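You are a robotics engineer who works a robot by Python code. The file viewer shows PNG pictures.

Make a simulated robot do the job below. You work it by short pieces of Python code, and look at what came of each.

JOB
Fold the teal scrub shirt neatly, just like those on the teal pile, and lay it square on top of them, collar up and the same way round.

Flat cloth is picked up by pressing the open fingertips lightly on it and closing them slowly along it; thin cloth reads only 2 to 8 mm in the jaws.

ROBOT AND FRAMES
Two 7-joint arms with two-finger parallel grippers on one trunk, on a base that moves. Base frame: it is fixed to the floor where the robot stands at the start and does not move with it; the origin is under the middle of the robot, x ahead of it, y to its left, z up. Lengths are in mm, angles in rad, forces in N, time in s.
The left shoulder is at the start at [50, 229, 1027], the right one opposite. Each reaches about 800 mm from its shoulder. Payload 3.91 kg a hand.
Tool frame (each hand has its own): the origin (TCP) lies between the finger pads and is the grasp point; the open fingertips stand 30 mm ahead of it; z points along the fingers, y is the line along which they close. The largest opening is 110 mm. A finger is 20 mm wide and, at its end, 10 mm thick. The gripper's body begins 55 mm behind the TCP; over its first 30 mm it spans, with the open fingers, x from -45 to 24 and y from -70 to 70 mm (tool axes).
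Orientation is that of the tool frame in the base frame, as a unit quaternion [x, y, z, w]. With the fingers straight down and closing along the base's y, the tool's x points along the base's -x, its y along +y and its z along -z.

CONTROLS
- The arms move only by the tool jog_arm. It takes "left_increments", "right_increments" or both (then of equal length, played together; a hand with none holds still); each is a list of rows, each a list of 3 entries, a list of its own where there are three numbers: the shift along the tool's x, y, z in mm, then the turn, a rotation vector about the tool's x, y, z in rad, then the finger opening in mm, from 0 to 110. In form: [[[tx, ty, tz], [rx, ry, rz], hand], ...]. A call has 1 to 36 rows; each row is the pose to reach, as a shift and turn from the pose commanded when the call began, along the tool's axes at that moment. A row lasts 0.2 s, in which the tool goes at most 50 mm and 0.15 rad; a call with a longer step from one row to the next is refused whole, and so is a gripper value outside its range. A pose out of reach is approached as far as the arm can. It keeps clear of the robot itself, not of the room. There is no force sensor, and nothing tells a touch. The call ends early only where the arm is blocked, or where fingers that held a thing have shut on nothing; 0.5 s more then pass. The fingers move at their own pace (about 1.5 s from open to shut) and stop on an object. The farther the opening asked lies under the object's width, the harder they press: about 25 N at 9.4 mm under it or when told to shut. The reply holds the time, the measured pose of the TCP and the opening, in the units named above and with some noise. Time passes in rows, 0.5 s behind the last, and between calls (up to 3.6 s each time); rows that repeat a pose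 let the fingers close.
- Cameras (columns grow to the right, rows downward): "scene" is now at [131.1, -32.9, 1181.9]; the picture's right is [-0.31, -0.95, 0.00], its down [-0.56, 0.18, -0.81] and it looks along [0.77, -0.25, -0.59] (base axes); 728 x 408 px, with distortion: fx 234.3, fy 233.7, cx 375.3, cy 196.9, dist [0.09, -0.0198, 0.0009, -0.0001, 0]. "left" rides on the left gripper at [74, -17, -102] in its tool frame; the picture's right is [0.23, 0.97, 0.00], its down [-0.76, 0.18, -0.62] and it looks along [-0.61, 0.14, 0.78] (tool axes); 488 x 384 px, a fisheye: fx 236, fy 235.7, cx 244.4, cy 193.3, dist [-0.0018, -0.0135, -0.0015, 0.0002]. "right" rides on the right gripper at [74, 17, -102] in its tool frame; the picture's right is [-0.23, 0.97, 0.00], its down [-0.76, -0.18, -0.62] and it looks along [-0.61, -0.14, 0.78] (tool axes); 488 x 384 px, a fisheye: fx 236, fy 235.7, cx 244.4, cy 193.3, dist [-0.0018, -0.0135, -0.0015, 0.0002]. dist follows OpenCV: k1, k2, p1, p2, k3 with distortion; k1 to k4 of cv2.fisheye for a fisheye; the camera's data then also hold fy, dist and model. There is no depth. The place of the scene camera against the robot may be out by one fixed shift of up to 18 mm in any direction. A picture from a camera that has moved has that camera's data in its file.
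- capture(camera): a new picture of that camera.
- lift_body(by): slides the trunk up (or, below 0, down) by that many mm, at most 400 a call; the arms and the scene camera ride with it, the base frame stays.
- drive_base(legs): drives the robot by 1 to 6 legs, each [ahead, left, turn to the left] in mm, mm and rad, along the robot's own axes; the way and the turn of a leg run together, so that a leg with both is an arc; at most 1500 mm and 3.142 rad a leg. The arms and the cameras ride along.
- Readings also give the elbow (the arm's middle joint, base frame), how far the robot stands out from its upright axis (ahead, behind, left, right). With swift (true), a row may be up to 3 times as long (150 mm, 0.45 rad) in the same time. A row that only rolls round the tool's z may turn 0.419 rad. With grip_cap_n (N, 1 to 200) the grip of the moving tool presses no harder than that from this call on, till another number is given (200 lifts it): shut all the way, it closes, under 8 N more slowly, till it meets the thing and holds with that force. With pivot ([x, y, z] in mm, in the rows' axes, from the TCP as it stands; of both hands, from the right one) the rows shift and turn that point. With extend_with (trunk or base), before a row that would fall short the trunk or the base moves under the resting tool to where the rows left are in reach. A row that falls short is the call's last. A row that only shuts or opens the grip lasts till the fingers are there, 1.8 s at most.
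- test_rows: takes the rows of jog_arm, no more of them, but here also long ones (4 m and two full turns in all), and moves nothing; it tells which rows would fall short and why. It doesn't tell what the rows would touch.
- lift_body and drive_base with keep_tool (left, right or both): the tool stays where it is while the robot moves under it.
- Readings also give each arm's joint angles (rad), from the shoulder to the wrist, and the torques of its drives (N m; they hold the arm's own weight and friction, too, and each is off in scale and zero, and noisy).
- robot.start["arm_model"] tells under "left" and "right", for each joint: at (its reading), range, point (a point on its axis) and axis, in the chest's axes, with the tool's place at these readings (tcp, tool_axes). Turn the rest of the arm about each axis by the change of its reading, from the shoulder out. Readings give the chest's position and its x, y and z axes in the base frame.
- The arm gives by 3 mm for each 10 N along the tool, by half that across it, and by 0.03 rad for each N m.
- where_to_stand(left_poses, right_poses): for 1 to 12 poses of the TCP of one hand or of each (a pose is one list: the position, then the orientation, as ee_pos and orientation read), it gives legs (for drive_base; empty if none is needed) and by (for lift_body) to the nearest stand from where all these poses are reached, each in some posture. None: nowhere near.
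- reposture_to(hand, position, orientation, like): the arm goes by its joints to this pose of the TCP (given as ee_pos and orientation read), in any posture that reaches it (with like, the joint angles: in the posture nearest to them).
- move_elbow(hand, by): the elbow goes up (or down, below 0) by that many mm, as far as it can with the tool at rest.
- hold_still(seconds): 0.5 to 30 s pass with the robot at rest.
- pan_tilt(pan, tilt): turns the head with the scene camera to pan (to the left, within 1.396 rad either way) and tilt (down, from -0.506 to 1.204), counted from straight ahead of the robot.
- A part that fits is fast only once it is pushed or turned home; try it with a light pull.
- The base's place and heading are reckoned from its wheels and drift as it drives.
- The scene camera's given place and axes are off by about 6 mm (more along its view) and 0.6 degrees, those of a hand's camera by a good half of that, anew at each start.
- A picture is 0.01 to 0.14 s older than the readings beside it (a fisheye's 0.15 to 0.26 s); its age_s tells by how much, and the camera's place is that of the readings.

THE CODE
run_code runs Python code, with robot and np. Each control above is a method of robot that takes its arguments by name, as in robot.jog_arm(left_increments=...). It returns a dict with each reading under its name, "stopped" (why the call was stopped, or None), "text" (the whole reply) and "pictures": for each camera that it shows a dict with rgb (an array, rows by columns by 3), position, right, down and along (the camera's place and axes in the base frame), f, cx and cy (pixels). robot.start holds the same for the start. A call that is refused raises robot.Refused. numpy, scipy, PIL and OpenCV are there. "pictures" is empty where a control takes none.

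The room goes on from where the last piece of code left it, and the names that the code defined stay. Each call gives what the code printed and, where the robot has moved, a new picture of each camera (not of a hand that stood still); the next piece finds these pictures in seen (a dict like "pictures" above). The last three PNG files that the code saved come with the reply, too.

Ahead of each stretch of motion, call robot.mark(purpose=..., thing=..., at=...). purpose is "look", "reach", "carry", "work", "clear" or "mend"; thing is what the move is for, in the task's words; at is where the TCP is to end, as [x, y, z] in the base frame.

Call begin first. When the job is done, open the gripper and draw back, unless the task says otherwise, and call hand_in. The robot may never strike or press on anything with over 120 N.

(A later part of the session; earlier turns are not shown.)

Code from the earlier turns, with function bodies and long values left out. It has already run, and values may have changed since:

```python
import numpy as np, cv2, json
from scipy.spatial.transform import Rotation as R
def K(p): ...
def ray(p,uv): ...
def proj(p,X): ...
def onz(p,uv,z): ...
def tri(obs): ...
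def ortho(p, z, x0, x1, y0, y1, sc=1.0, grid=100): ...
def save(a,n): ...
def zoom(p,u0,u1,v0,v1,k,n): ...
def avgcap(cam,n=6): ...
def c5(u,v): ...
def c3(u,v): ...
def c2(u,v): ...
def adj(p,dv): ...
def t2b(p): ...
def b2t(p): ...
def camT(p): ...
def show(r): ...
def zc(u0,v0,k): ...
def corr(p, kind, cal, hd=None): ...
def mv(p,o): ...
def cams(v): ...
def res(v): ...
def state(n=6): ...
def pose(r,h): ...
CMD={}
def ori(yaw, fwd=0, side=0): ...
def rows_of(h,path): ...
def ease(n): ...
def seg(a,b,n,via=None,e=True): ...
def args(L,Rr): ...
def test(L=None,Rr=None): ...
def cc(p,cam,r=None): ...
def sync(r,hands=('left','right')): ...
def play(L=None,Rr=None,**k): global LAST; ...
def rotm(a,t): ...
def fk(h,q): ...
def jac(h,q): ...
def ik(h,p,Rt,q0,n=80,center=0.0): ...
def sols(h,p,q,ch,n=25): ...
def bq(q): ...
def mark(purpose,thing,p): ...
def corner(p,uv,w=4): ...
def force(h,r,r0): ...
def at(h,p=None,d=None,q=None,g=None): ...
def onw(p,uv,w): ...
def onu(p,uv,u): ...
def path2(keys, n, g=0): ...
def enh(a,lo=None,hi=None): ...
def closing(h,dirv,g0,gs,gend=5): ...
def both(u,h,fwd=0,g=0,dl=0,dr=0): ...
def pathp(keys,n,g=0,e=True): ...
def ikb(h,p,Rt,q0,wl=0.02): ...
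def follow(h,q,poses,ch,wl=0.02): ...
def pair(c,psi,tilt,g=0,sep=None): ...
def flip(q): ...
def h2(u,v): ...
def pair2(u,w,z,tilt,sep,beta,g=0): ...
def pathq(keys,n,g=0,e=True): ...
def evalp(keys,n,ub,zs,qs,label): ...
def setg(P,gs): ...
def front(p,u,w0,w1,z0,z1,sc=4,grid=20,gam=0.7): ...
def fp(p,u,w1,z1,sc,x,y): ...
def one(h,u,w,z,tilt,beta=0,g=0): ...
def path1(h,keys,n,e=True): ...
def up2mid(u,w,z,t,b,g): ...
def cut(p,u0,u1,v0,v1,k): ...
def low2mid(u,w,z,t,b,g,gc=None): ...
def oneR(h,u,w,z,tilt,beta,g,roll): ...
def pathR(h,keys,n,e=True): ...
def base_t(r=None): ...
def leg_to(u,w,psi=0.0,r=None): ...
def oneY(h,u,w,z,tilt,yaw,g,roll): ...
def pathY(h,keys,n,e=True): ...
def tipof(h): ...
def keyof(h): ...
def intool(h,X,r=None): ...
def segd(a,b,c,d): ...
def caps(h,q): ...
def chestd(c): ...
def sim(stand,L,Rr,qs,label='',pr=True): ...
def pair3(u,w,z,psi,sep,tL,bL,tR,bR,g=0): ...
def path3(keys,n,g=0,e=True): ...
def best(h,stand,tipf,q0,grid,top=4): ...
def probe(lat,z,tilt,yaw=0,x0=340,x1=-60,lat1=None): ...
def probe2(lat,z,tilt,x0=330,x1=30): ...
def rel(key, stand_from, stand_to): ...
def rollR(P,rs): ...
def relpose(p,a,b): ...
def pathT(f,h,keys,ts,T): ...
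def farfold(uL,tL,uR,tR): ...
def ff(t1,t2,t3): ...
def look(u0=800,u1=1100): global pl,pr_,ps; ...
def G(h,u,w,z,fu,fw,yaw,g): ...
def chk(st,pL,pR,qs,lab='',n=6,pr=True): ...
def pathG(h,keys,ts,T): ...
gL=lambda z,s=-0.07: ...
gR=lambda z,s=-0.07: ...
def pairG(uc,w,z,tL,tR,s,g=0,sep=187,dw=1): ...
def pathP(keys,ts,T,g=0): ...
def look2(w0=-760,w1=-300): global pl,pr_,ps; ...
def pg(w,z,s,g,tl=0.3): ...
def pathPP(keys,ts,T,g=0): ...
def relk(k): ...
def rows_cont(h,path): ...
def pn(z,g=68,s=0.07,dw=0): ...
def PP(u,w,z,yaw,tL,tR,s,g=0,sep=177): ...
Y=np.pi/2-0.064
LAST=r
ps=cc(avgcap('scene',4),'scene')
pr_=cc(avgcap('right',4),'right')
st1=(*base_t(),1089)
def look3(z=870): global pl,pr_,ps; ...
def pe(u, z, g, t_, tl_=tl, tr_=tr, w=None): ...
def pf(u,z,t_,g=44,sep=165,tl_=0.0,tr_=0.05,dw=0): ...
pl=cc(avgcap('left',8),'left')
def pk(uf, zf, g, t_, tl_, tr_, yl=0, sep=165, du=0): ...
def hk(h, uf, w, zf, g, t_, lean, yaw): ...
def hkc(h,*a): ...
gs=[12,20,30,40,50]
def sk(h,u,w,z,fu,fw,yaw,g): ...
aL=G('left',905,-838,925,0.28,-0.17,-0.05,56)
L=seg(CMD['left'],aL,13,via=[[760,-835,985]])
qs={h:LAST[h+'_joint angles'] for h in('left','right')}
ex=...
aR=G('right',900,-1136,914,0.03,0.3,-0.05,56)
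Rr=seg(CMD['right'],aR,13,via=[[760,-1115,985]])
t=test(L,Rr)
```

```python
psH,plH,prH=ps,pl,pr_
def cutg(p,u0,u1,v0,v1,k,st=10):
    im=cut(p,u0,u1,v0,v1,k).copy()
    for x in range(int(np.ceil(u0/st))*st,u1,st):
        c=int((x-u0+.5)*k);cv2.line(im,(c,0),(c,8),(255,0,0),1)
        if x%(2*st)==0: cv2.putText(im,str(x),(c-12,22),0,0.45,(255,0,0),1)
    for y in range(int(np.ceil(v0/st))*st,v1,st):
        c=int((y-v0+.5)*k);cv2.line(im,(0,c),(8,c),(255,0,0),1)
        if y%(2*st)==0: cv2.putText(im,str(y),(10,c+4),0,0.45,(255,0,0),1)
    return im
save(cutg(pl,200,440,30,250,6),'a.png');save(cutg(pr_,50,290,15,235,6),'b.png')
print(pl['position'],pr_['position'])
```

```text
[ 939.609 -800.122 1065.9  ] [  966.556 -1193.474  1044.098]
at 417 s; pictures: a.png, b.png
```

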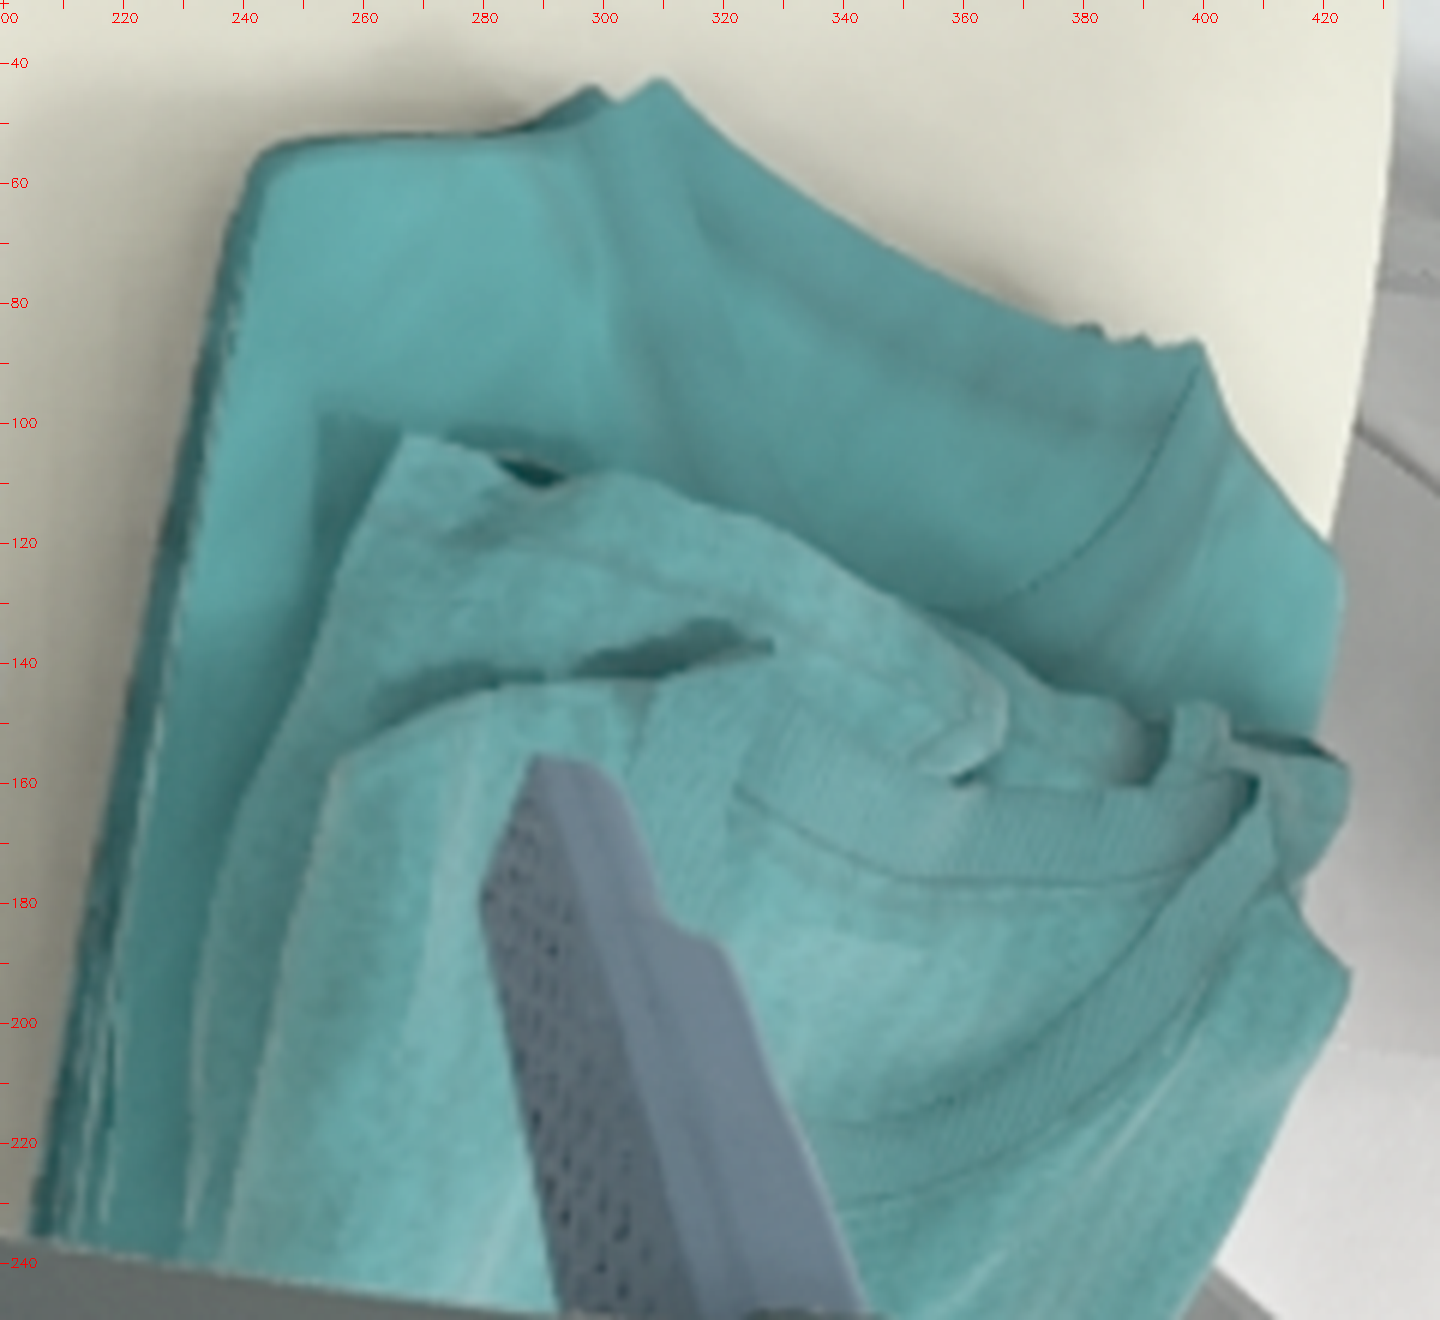

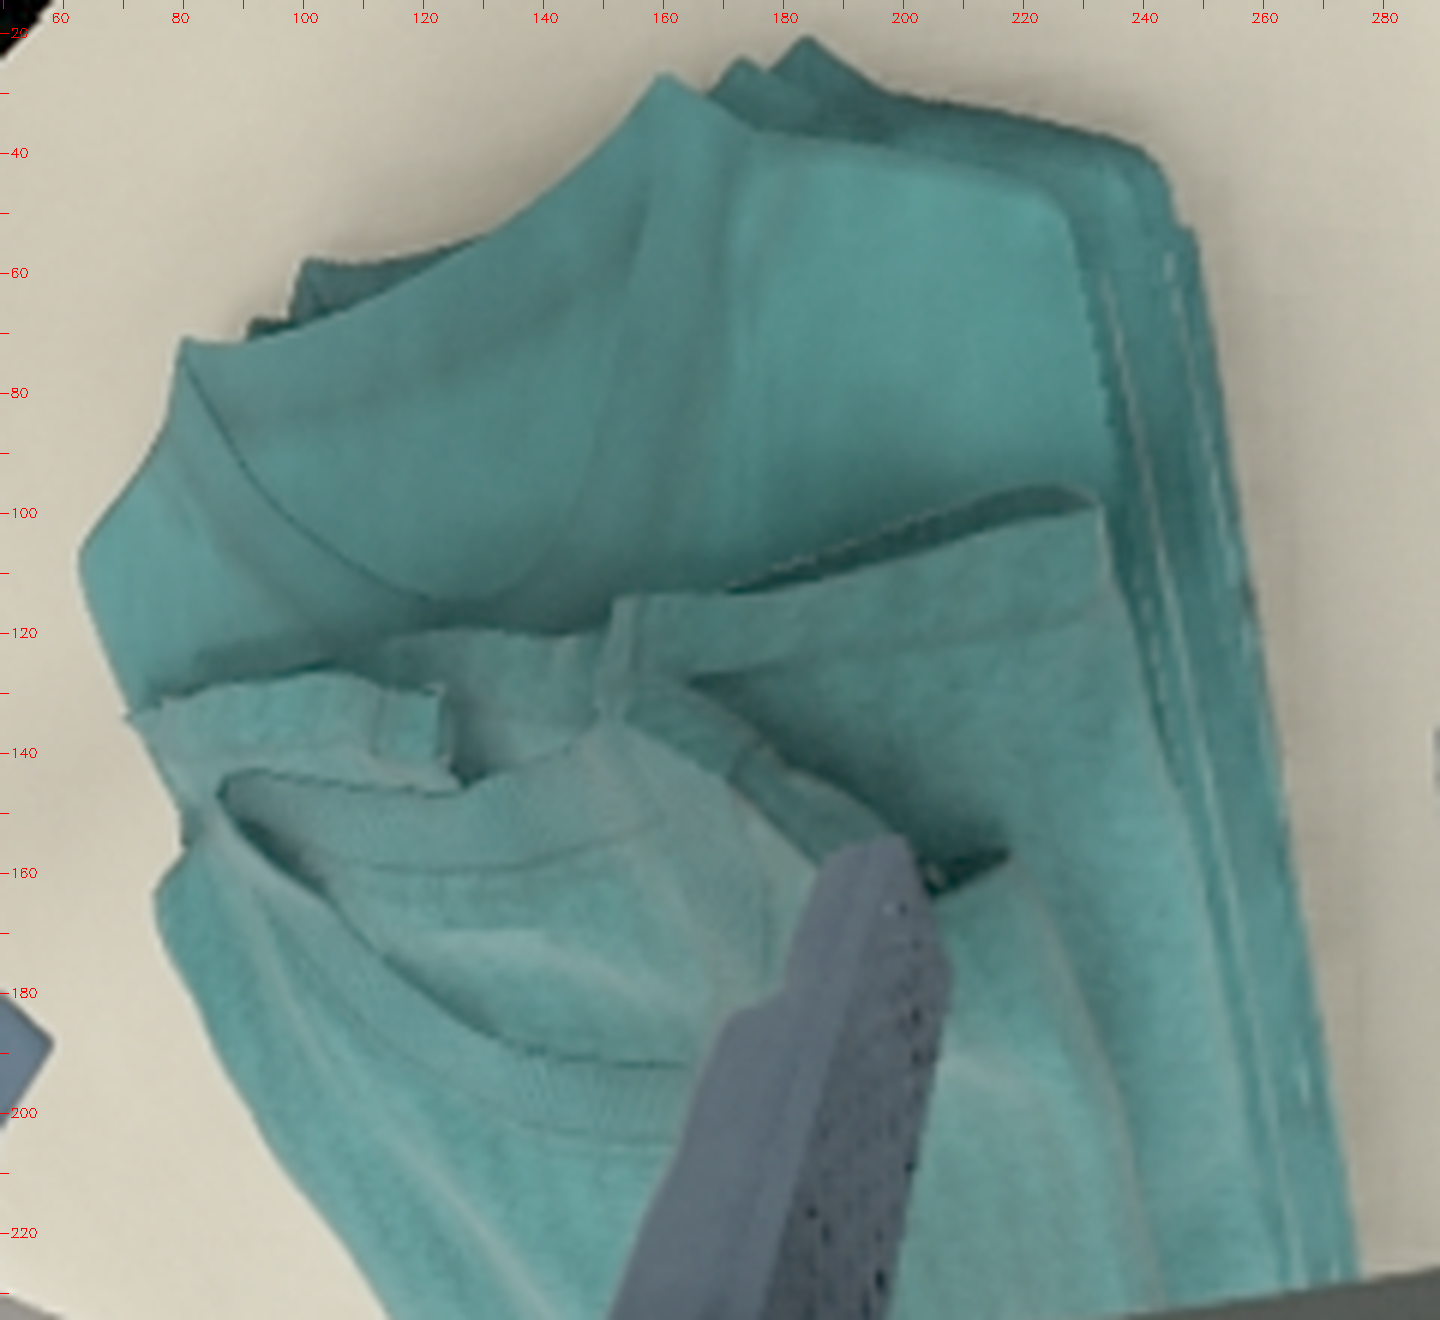

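```python
import copy
prL=dict(pr_);prL['position']=pr_['position']-np.array([0,0,7.3])
pts={'pile neckL':((309.3,42.5),(80,70.7),(350+305/5,60+262/5)),'pile neckR':((399.3,86),(160,26.5),(350+563/5,60+259/5)),
'pile Vneck':(None,None,None),
'hemL':((266.7,101.5),(70.3,134),None),'hemR':((424,158),(232.5,98.5),None),'neckL':((328,137),(85.5,146),None),'neckR':((409,159),(152,134.5),(350+632/5,60+273/5)),
'shL':((255,157),(75,164),(350+243/5,60+318/5)),'shR':((424.5,191.5),(218,157),(350+757/5,60+285/5)),'pile shL':((244,56),(62.5,106),(350+193/5,60+280/5)),'pile shR':((423,124),(226,48),(350+700/5,60+274/5))}
for k,(a,b,c) in pts.items():
    if a is None: continue
    X,e=tri([(pl,np.array(a)),(prL,np.array(b))]);s=f'{k} {X.round(1)} {e}'
    if c is not None:
        X2,e2=tri([(pl,np.array(a)),(prL,np.array(b)),(ps,np.array(c)-0.5)]);s+=f'  | {X2.round(1)} {e2}'
    print(s)
save(np.hstack([ortho(pl,862,820,1020,-1140,-800,2.5,20),ortho(prL,862,820,1020,-1140,-800,2.5,20)]),'b.png')
```

```text
pile neckL [1015.5 -912.9  842.8] [array([ 1.3, -5. ]), array([2.3, 3.1])]  | [1015.1 -912.1  840. ] [array([-0.7, -4.5]), array([3.7, 2.9]), array([ 0.3, -1.2])]
pile neckR [ 1006.3 -1057.9   843.5] [array([ 1.2, -3.7]), array([2.6, 4.7])]  | [ 1006.2 -1056.5   840.7] [array([-0.9, -4. ]), array([3.2, 5.1]), array([ 0.8, -1.1])]
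hemL [ 943.4 -865.5  872.5] [array([ 0.6, -5.7]), array([1.5, 2.9])]
hemR [  921.5 -1116.5   869.2] [array([ 0.4, -4.9]), array([2.2, 8.5])]
neckL [ 922.4 -921.1  889.4] [array([ 0.4, -5.6]), array([1.4, 3.7])]
neckR [  915.7 -1044.3   893.1] [array([ 0.1, -3.4]), array([1.3, 4.3])]  | [  914.6 -1046.3   891.6] [array([-0.1, -2.7]), array([4.4, 4.3]), array([-0.8, -1.1])]
shL [ 899.4 -857.1  886.9] [array([ 0.1, -8.5]), array([1.4, 4.4])]  | [ 898.6 -859.   885.6] [array([ 1.8, -7.8]), array([2.7, 4.2]), array([-1. , -0.7])]
shR [  881.6 -1100.5   894.9] [array([-0.3, -6.4]), array([ 1.6, 10.6])]  | [  883.6 -1097.4   896.8] [array([ 0. , -7.3]), array([-3.5, 10. ]), array([1.7, 1.2])]
pile shL [ 985.3 -845.5  852.8] [array([ 1.3, -7.8]), array([2.5, 3.7])]  | [ 984.9 -845.1  850.3] [array([ 0.1, -7. ]), array([3.7, 3.4]), array([ 0., -1.])]
pile shR [  965.6 -1117.3   853.5] [array([ 0.4, -2.2]), array([1.4, 3.8])]  | [  965.9 -1115.3   852.1] [array([-0.8, -2.9]), array([-0.3,  3.9]), array([ 1.3, -0.4])]
at 417 s; pictures: b.png
```

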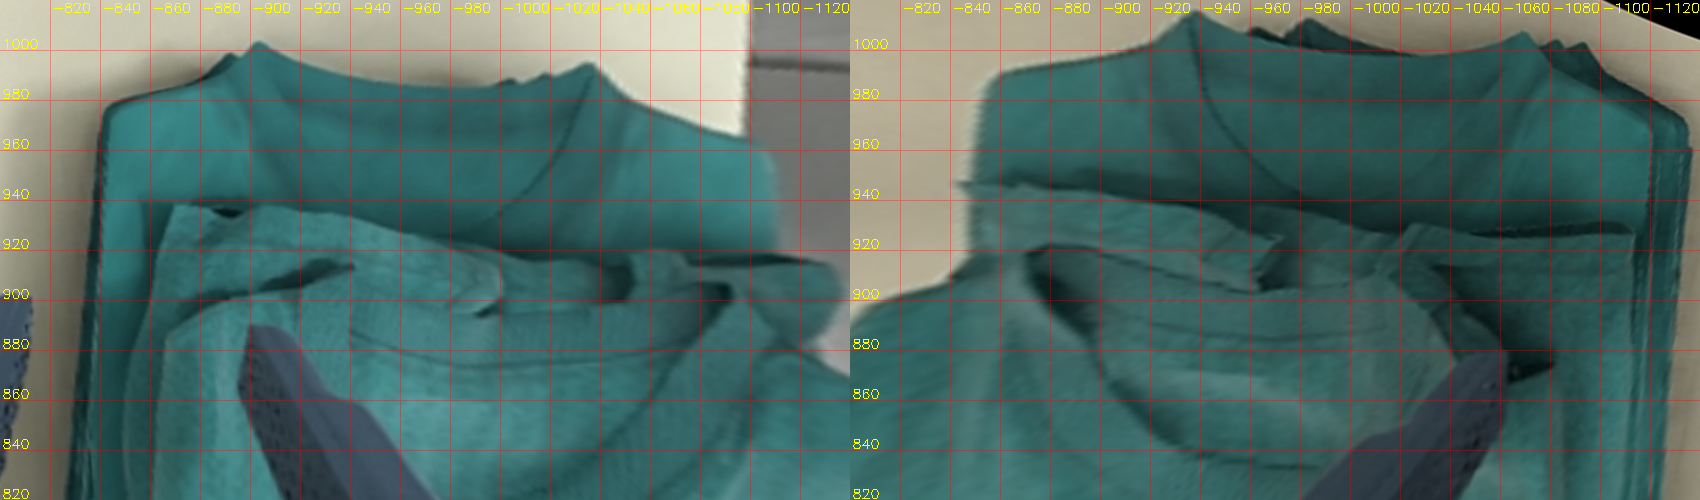

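```python
print('L sh',onz(pl,(255,157),886).round(1),'L edge',onz(pl,(247,195),886).round(1),'L bottom edge',onz(pl,(237,175),867).round(1))
print('R sh',onz(prL,(218,157),895).round(1),onz(prL,(218,157),888).round(1),'R edge',onz(prL,(233,190),893).round(1),'R bottom edge',onz(prL,(246,150),869).round(1))
def sd(h,u,w,z,g,fu,fw,yaw=-0.05):
    # (u,w,z): the inner finger's inner tip
    q=R.from_euler('z',yaw)*ori(np.pi,fu,fw);y=q.apply([0,1,0]);tip=np.array([u,w,z+(0 if h=='left' else 7.3)])+(-1 if h=='left' else 1)*y*g/2
    return [tip-q.apply([0,0,30]),q,g]
qs={h:LAST[h+'_joint angles'] for h in('left','right')}
for fl in(0.34,0.4,0.46):
    L=[sd('left',884,-890,900,46,fl-0.04,-0.12),sd('left',884,-890,882,46,fl-0.04,-0.12),sd('left',925,-888,912,8,fl,-0.14),sd('left',985,-886,895,8,fl+0.04,-0.16),sd('left',985,-886,872,46,fl+0.04,-0.16),sd('left',980,-884,930,46,fl+0.04,-0.16)]
    Rr=[sd('right',872,-1062,912,46,0.15,0.17),sd('right',872,-1062,888,46,0.15,0.17),sd('right',915,-1068,915,8,0.2,0.17),sd('right',970,-1075,895,8,0.25,0.17),sd('right',970,-1075,872,46,0.25,0.17),sd('right',965,-1075,930,46,0.25,0.17)]
    o=sim(st1,L,Rr,qs);t=test(L,Rr)
```

```text
L sh [[ 892.  -858.3  886. ]] L edge [[ 857.5 -856.3  886. ]] L bottom edge [[ 868.8 -849.9  867. ]]
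R sh [[  891.4 -1102.6   895. ]] [[  887.7 -1098.1   888. ]] R edge [[  857.3 -1104.1   893. ]] R bottom edge [[  882.  -1115.1   869. ]]
 err 11 mg (np.float64(0.01), 'l', 2, 3) q4min 0.14 arms 48 chest 121 zmin 916 [1.6, -0.3, -1.6, 0.2, -1.6, 1.2, 0.5] [1.7, 0.5, -1.6, 0.7, -1.4, 1.4, 0.2]
left hand would fall short: row 4, 5 (row 4: joint 2 at its end (1 is at the shoulder); short by 14.0 mm and 0.0 rad; another posture of the arm reaches the last pose; with extend_with the robot looks for a place from which the rows are in reach)
 err 2 mg (np.float64(0.02), 'l', 2, 3) q4min 0.18 arms 50 chest 122 zmin 914 [1.6, -0.2, -1.6, 0.5, -1.7, 1.2, 0.7] [1.7, 0.5, -1.6, 0.7, -1.4, 1.4, 0.2]
every row is in reach
 err 0 mg (np.float64(0.15), 'l', 2, 3) q4min 0.46 arms 51 chest 147 zmin 911 [1.6, -0.1, -1.6, 0.6, -1.7, 1.1, 0.8] [1.7, 0.5, -1.6, 0.7, -1.4, 1.4, 0.2]
every row is in reach
at 417 s; pictures: scene
```

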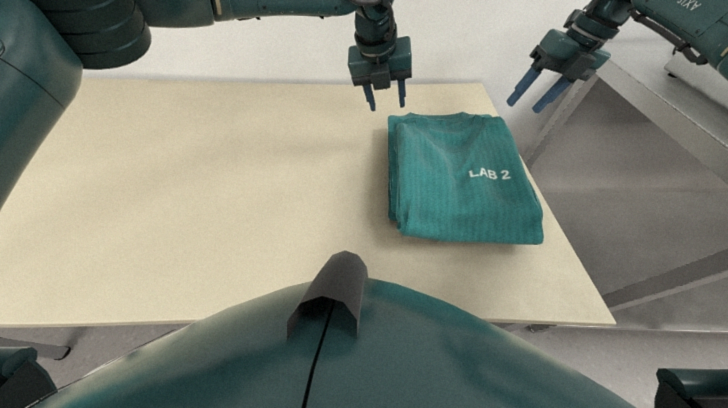

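```python
kL=[None];
a1=sd('left',882,-892,912,48,0.4,-0.12);a2=sd('left',882,-892,890,48,0.41,-0.12)
b1=sd('right',877,-1066,920,48,0.15,0.17);b2=sd('right',877,-1066,897,48,0.15,0.17)
L=seg(CMD['left'],a2,7,via=[a1[0]+[4,6,6]]);Rr=seg(CMD['right'],b2,7,via=[b1[0]+[4,-8,4]])
t=test(L,Rr)
if 'every row' in t['text']:
    mark('mend','teal scrub shirt',a2[0])
    r=play(L,Rr);r0=r
    look3(885)
    save(np.hstack([cut(pl,100,400,40,260,3),cut(pr_,100,400,40,260,3)]),'c.png')
```

```text
every row is in reach
stopped None t 419.7 base [185.5, -804.6, -0.187] chest [188.2, -806.7, 1090.6] out [660.0, 300.0, 300.0, 500.0]
left [ 872.8 -864.1  915.1] z [ 0.39 -0.14 -0.91] y [-0.1  -0.99  0.11] w 46.9 q [ 1.89 -0.05 -2.08  1.2  -1.42  0.96  1.21] el [ 657. -588. 1177.]
right [  870.8 -1094.6   929.3] z [ 0.15  0.16 -0.98] y [-0.02 -0.99 -0.16] w 49.6 q [ 1.6   0.83 -1.54  1.28 -1.48  1.42  0.44] el [  559. -1226.  1098.]
at 420 s; pictures: scene, right, left, a.png, b.png, c.png
```

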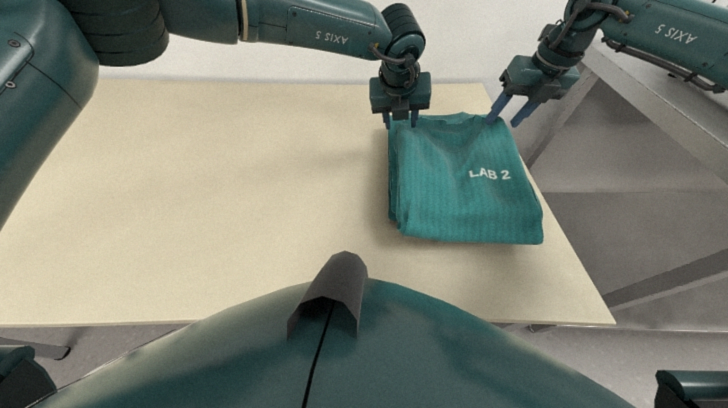

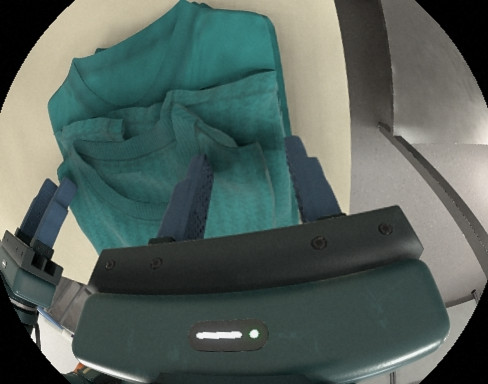

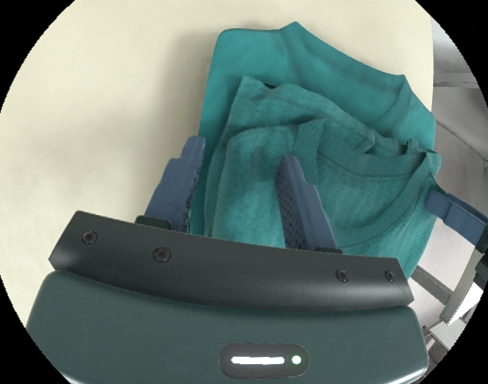

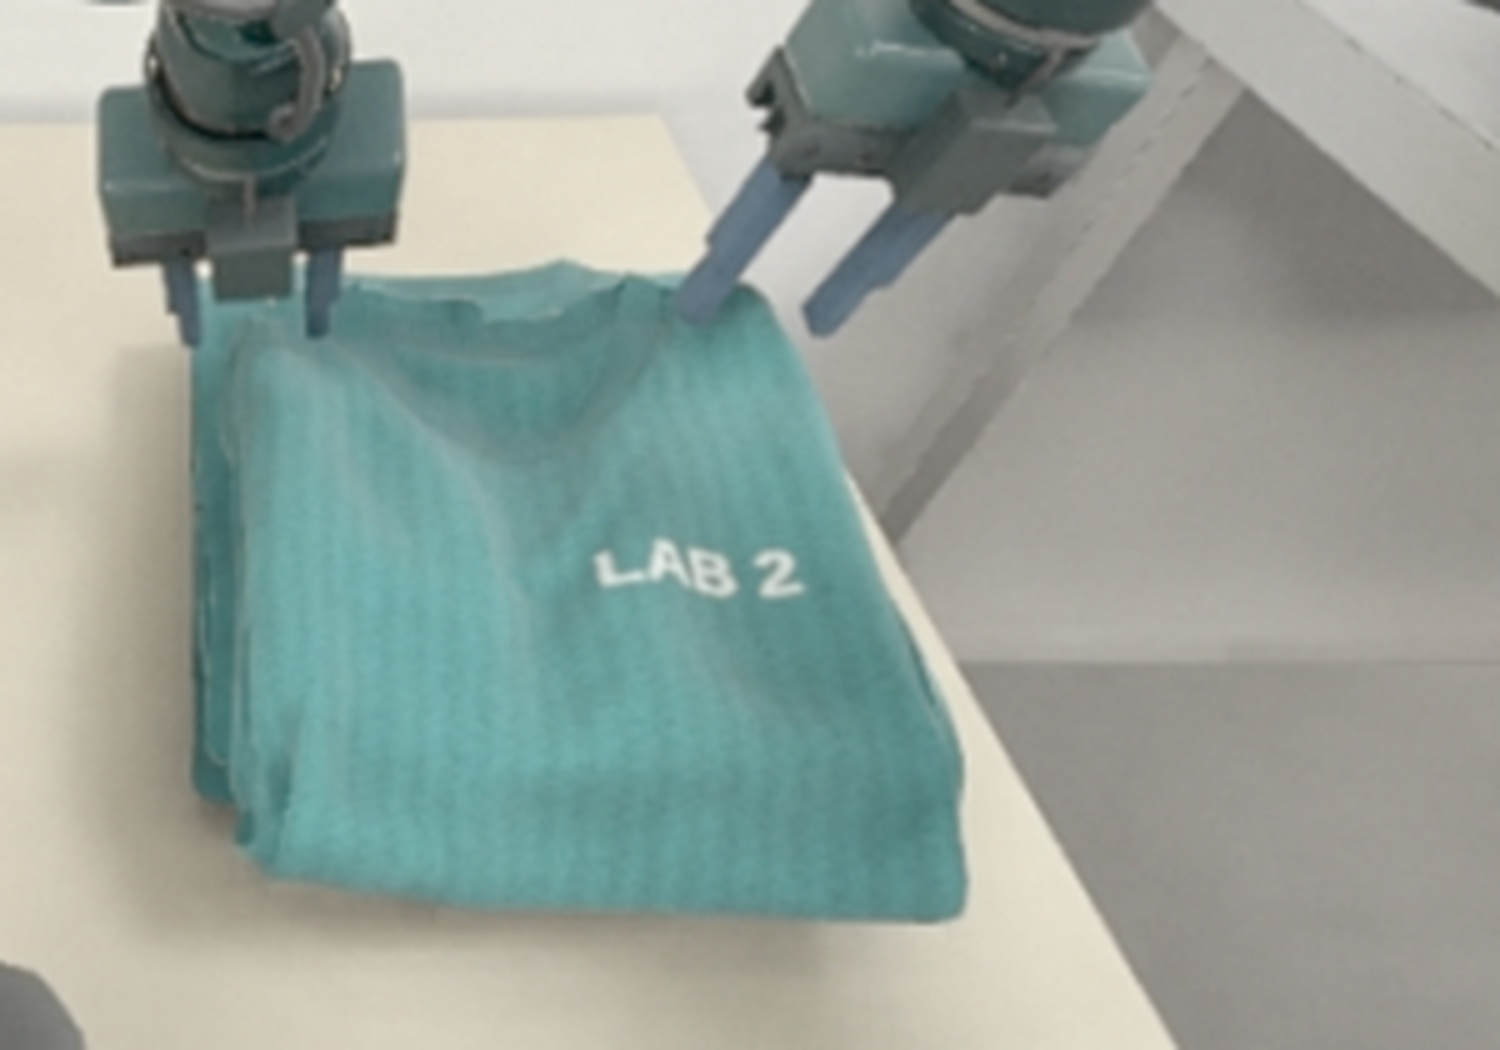

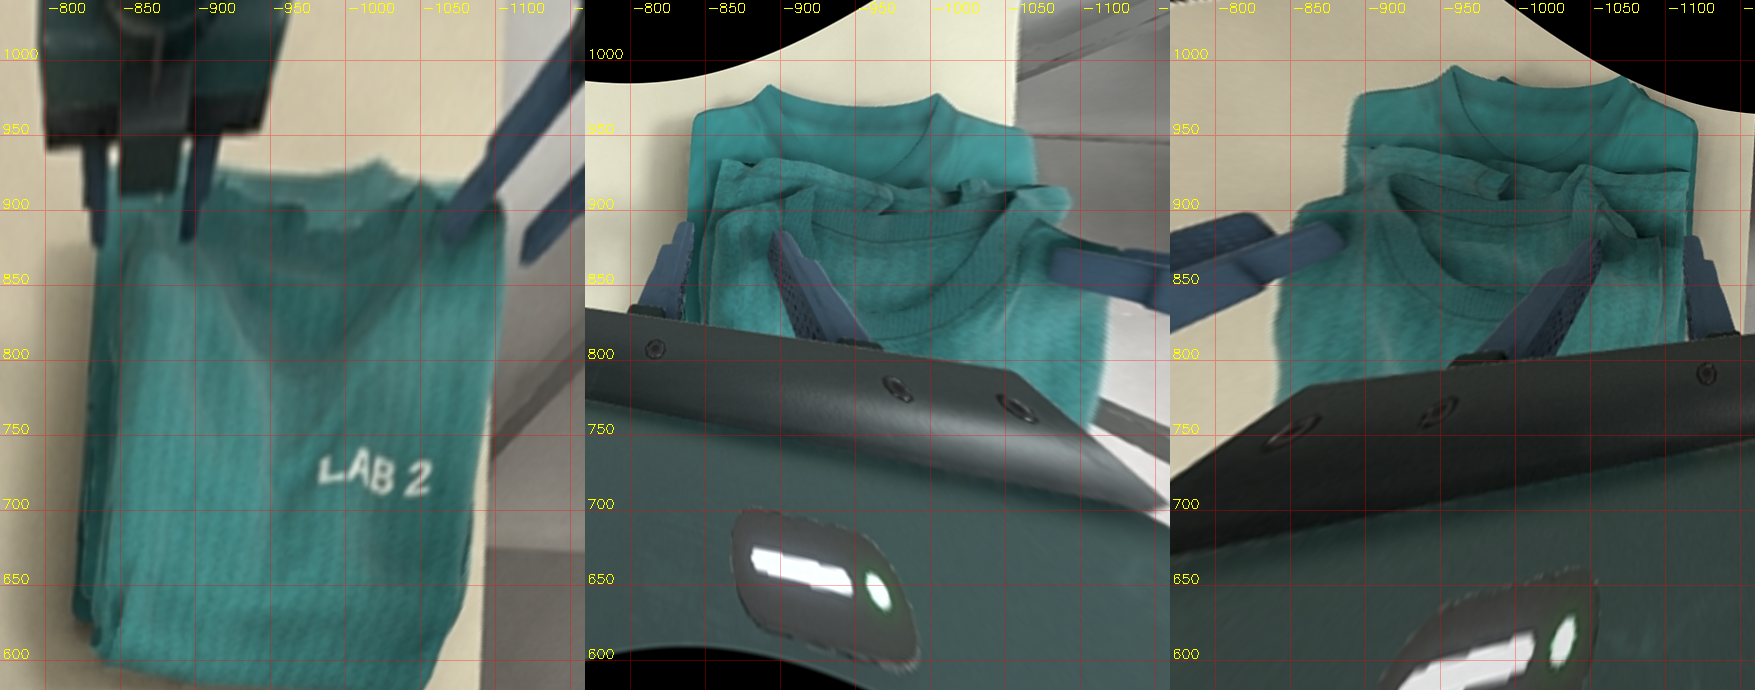

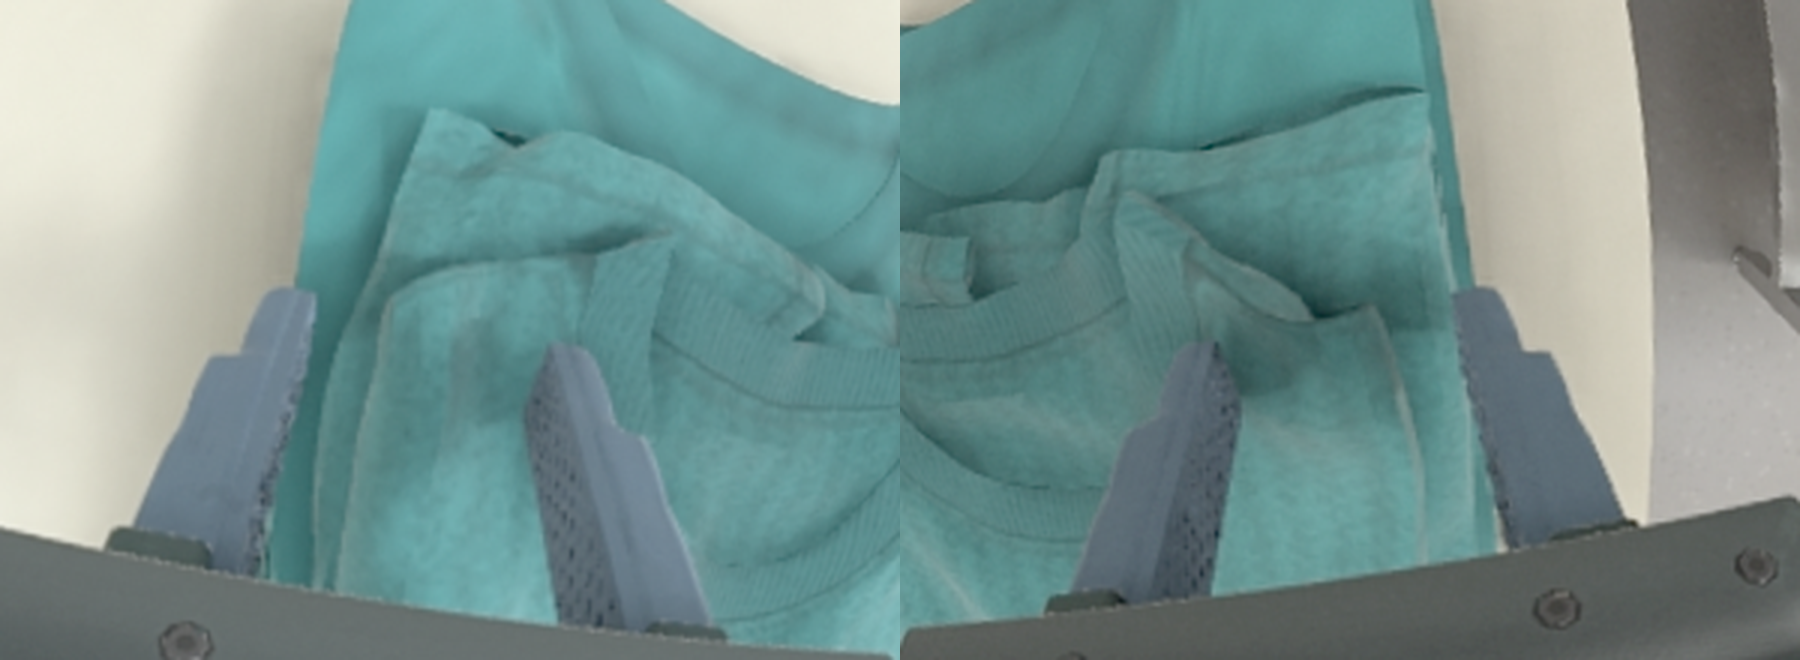

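```python
prL=dict(pr_);prL['position']=pr_['position']-np.array([0,0,7.3])
save(np.hstack([cutg(pr_,20,150,80,240,6),cutg(pl,360,488,100,260,6)]),'a.png')
save(np.hstack([cutg(ps,375,445,100,160,12),cutg(ps,470,535,100,160,12)]),'b.png')
```

```text
at 420 s; pictures: a.png, b.png
```

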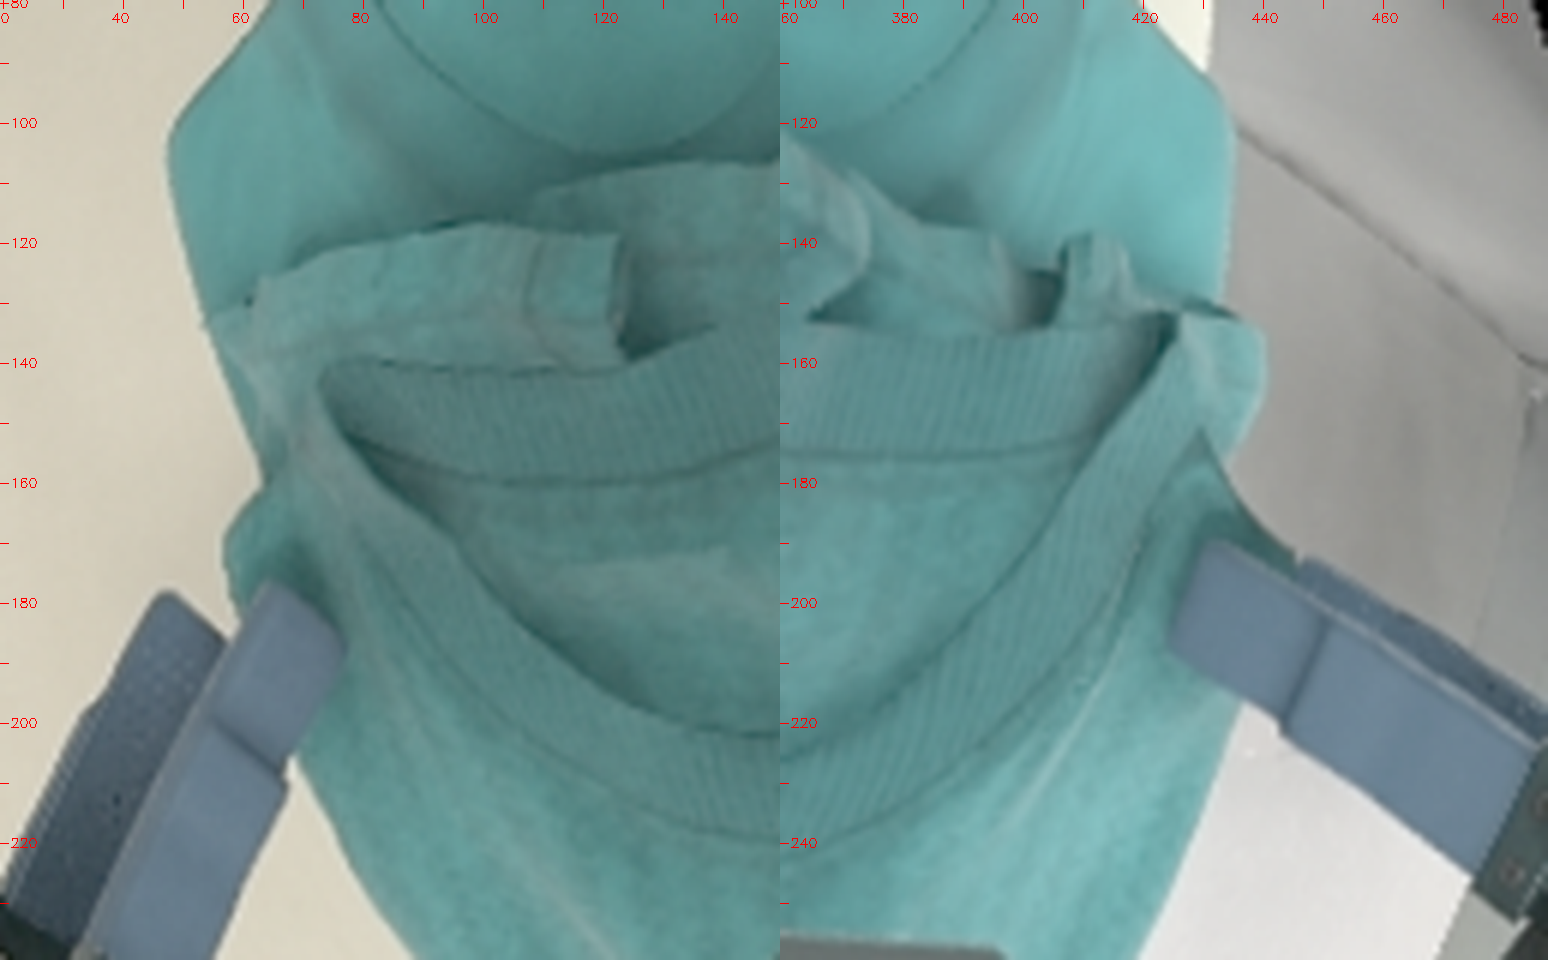

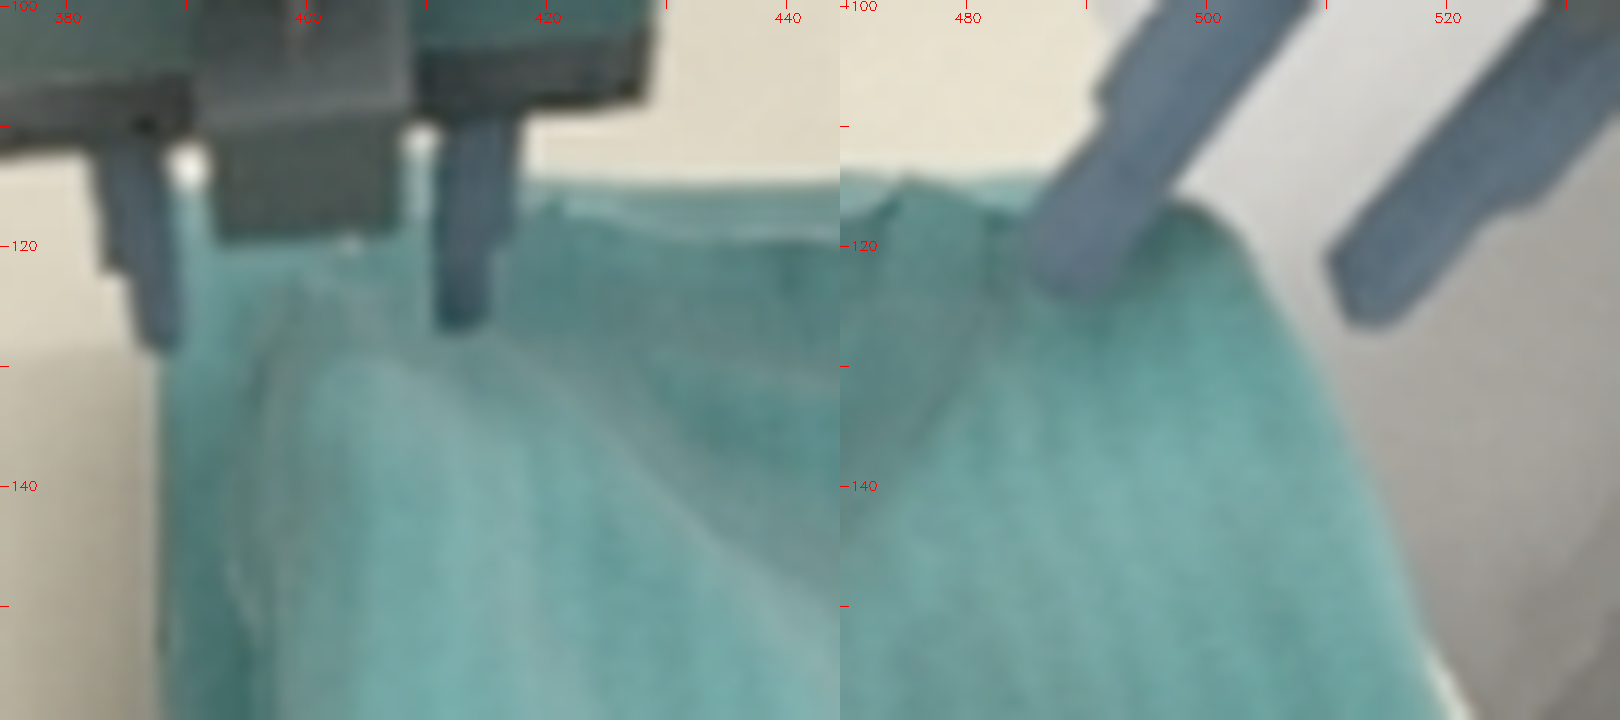

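```python
for k,(a,b) in {'L outer tip':((205,138),(47,178)),'L inner tip':((291,156),(64,176)),'shL':((229.3,140),(57,170)),'hemL':((243,76),(53,134)),'R outer tip':((447,192.5),(285,137)),'R inner tip':((432,189),(197,155)),'shR':((445,192),(257.3,141.7)),'hemR':((440,158),(275,71))}.items():
    X,e=tri([(pl,np.array(a,float)),(prL,np.array(b,float))]);print(k,X.round(1),e)
print(tipof('left'),tipof('right'))
```

```text
L outer tip [ 896.2 -841.7  894. ] [array([ 0.3, -7.3]), array([1.4, 3.1])]
L inner tip [ 891.7 -894.6  898.8] [array([ 0.4, -7.5]), array([1.6, 4.1])]
shL [ 897.2 -857.7  883.6] [array([ 0.5, -8.8]), array([1.8, 4.3])]
hemL [ 940.7 -863.8  871. ] [array([ 0.5, -4.9]), array([1.5, 2.3])]
R outer tip [  880.  -1114.5   891.5] [array([-0. , -3.8]), array([1.6, 7.3])]
R inner tip [  881.8 -1058.3   900.4] [array([-0. , -3.7]), array([1.5, 5.5])]
shR [  881.3 -1098.    896.7] [array([-0. , -4.2]), array([1.8, 7.5])]
hemR [  919.1 -1115.    870.3] [array([ 0.6, -4.5]), array([2.4, 8.2])]
[ 884.335 -868.26   887.365] [  876.424 -1089.655   892.985]
at 420 s; pictures: none, as the robot has not moved
```

```python
L=[sd('left',882,-891,883,47,0.41,-0.12),sd('left',882,-890,877,46,0.41,-0.12)]
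Rr=[sd('right',876,-1066,891,47,0.15,0.17),sd('right',876,-1066,886,46,0.15,0.17)]
for i,g in enumerate((40,33,26,19,12,7)):
    L.append(sd('left',882,-890,877+0.3*i,g,0.41,-0.12));Rr.append(sd('right',876,-1066,886,g,0.15,0.17))
L.append([L[-1][0],L[-1][1],0]);Rr.append([Rr[-1][0],Rr[-1][1],0])
r=play(L,Rr)
look3(885)
save(np.hstack([cut(pl,100,400,40,260,3),cut(pr_,100,400,40,260,3)]),'c.png')
```

```text
stopped None t 422.2 base [185.5, -804.6, -0.187] chest [188.2, -806.7, 1090.6] out [660.0, 300.0, 300.0, 500.0]
left [ 870.5 -881.9  905.5] z [ 0.38 -0.14 -0.91] y [-0.09 -0.99  0.11] w 3.9 q [ 1.86 -0.1  -2.07  1.14 -1.42  0.96  1.21] el [ 656. -605. 1167.]
right [  870.9 -1074.2   921.8] z [ 0.15  0.16 -0.98] y [-0.02 -0.99 -0.16] w 3.9 q [ 1.59  0.8  -1.55  1.31 -1.49  1.4   0.49] el [  564. -1220.  1095.]
at 422 s; pictures: scene, right, left, a.png, b.png, c.png
```

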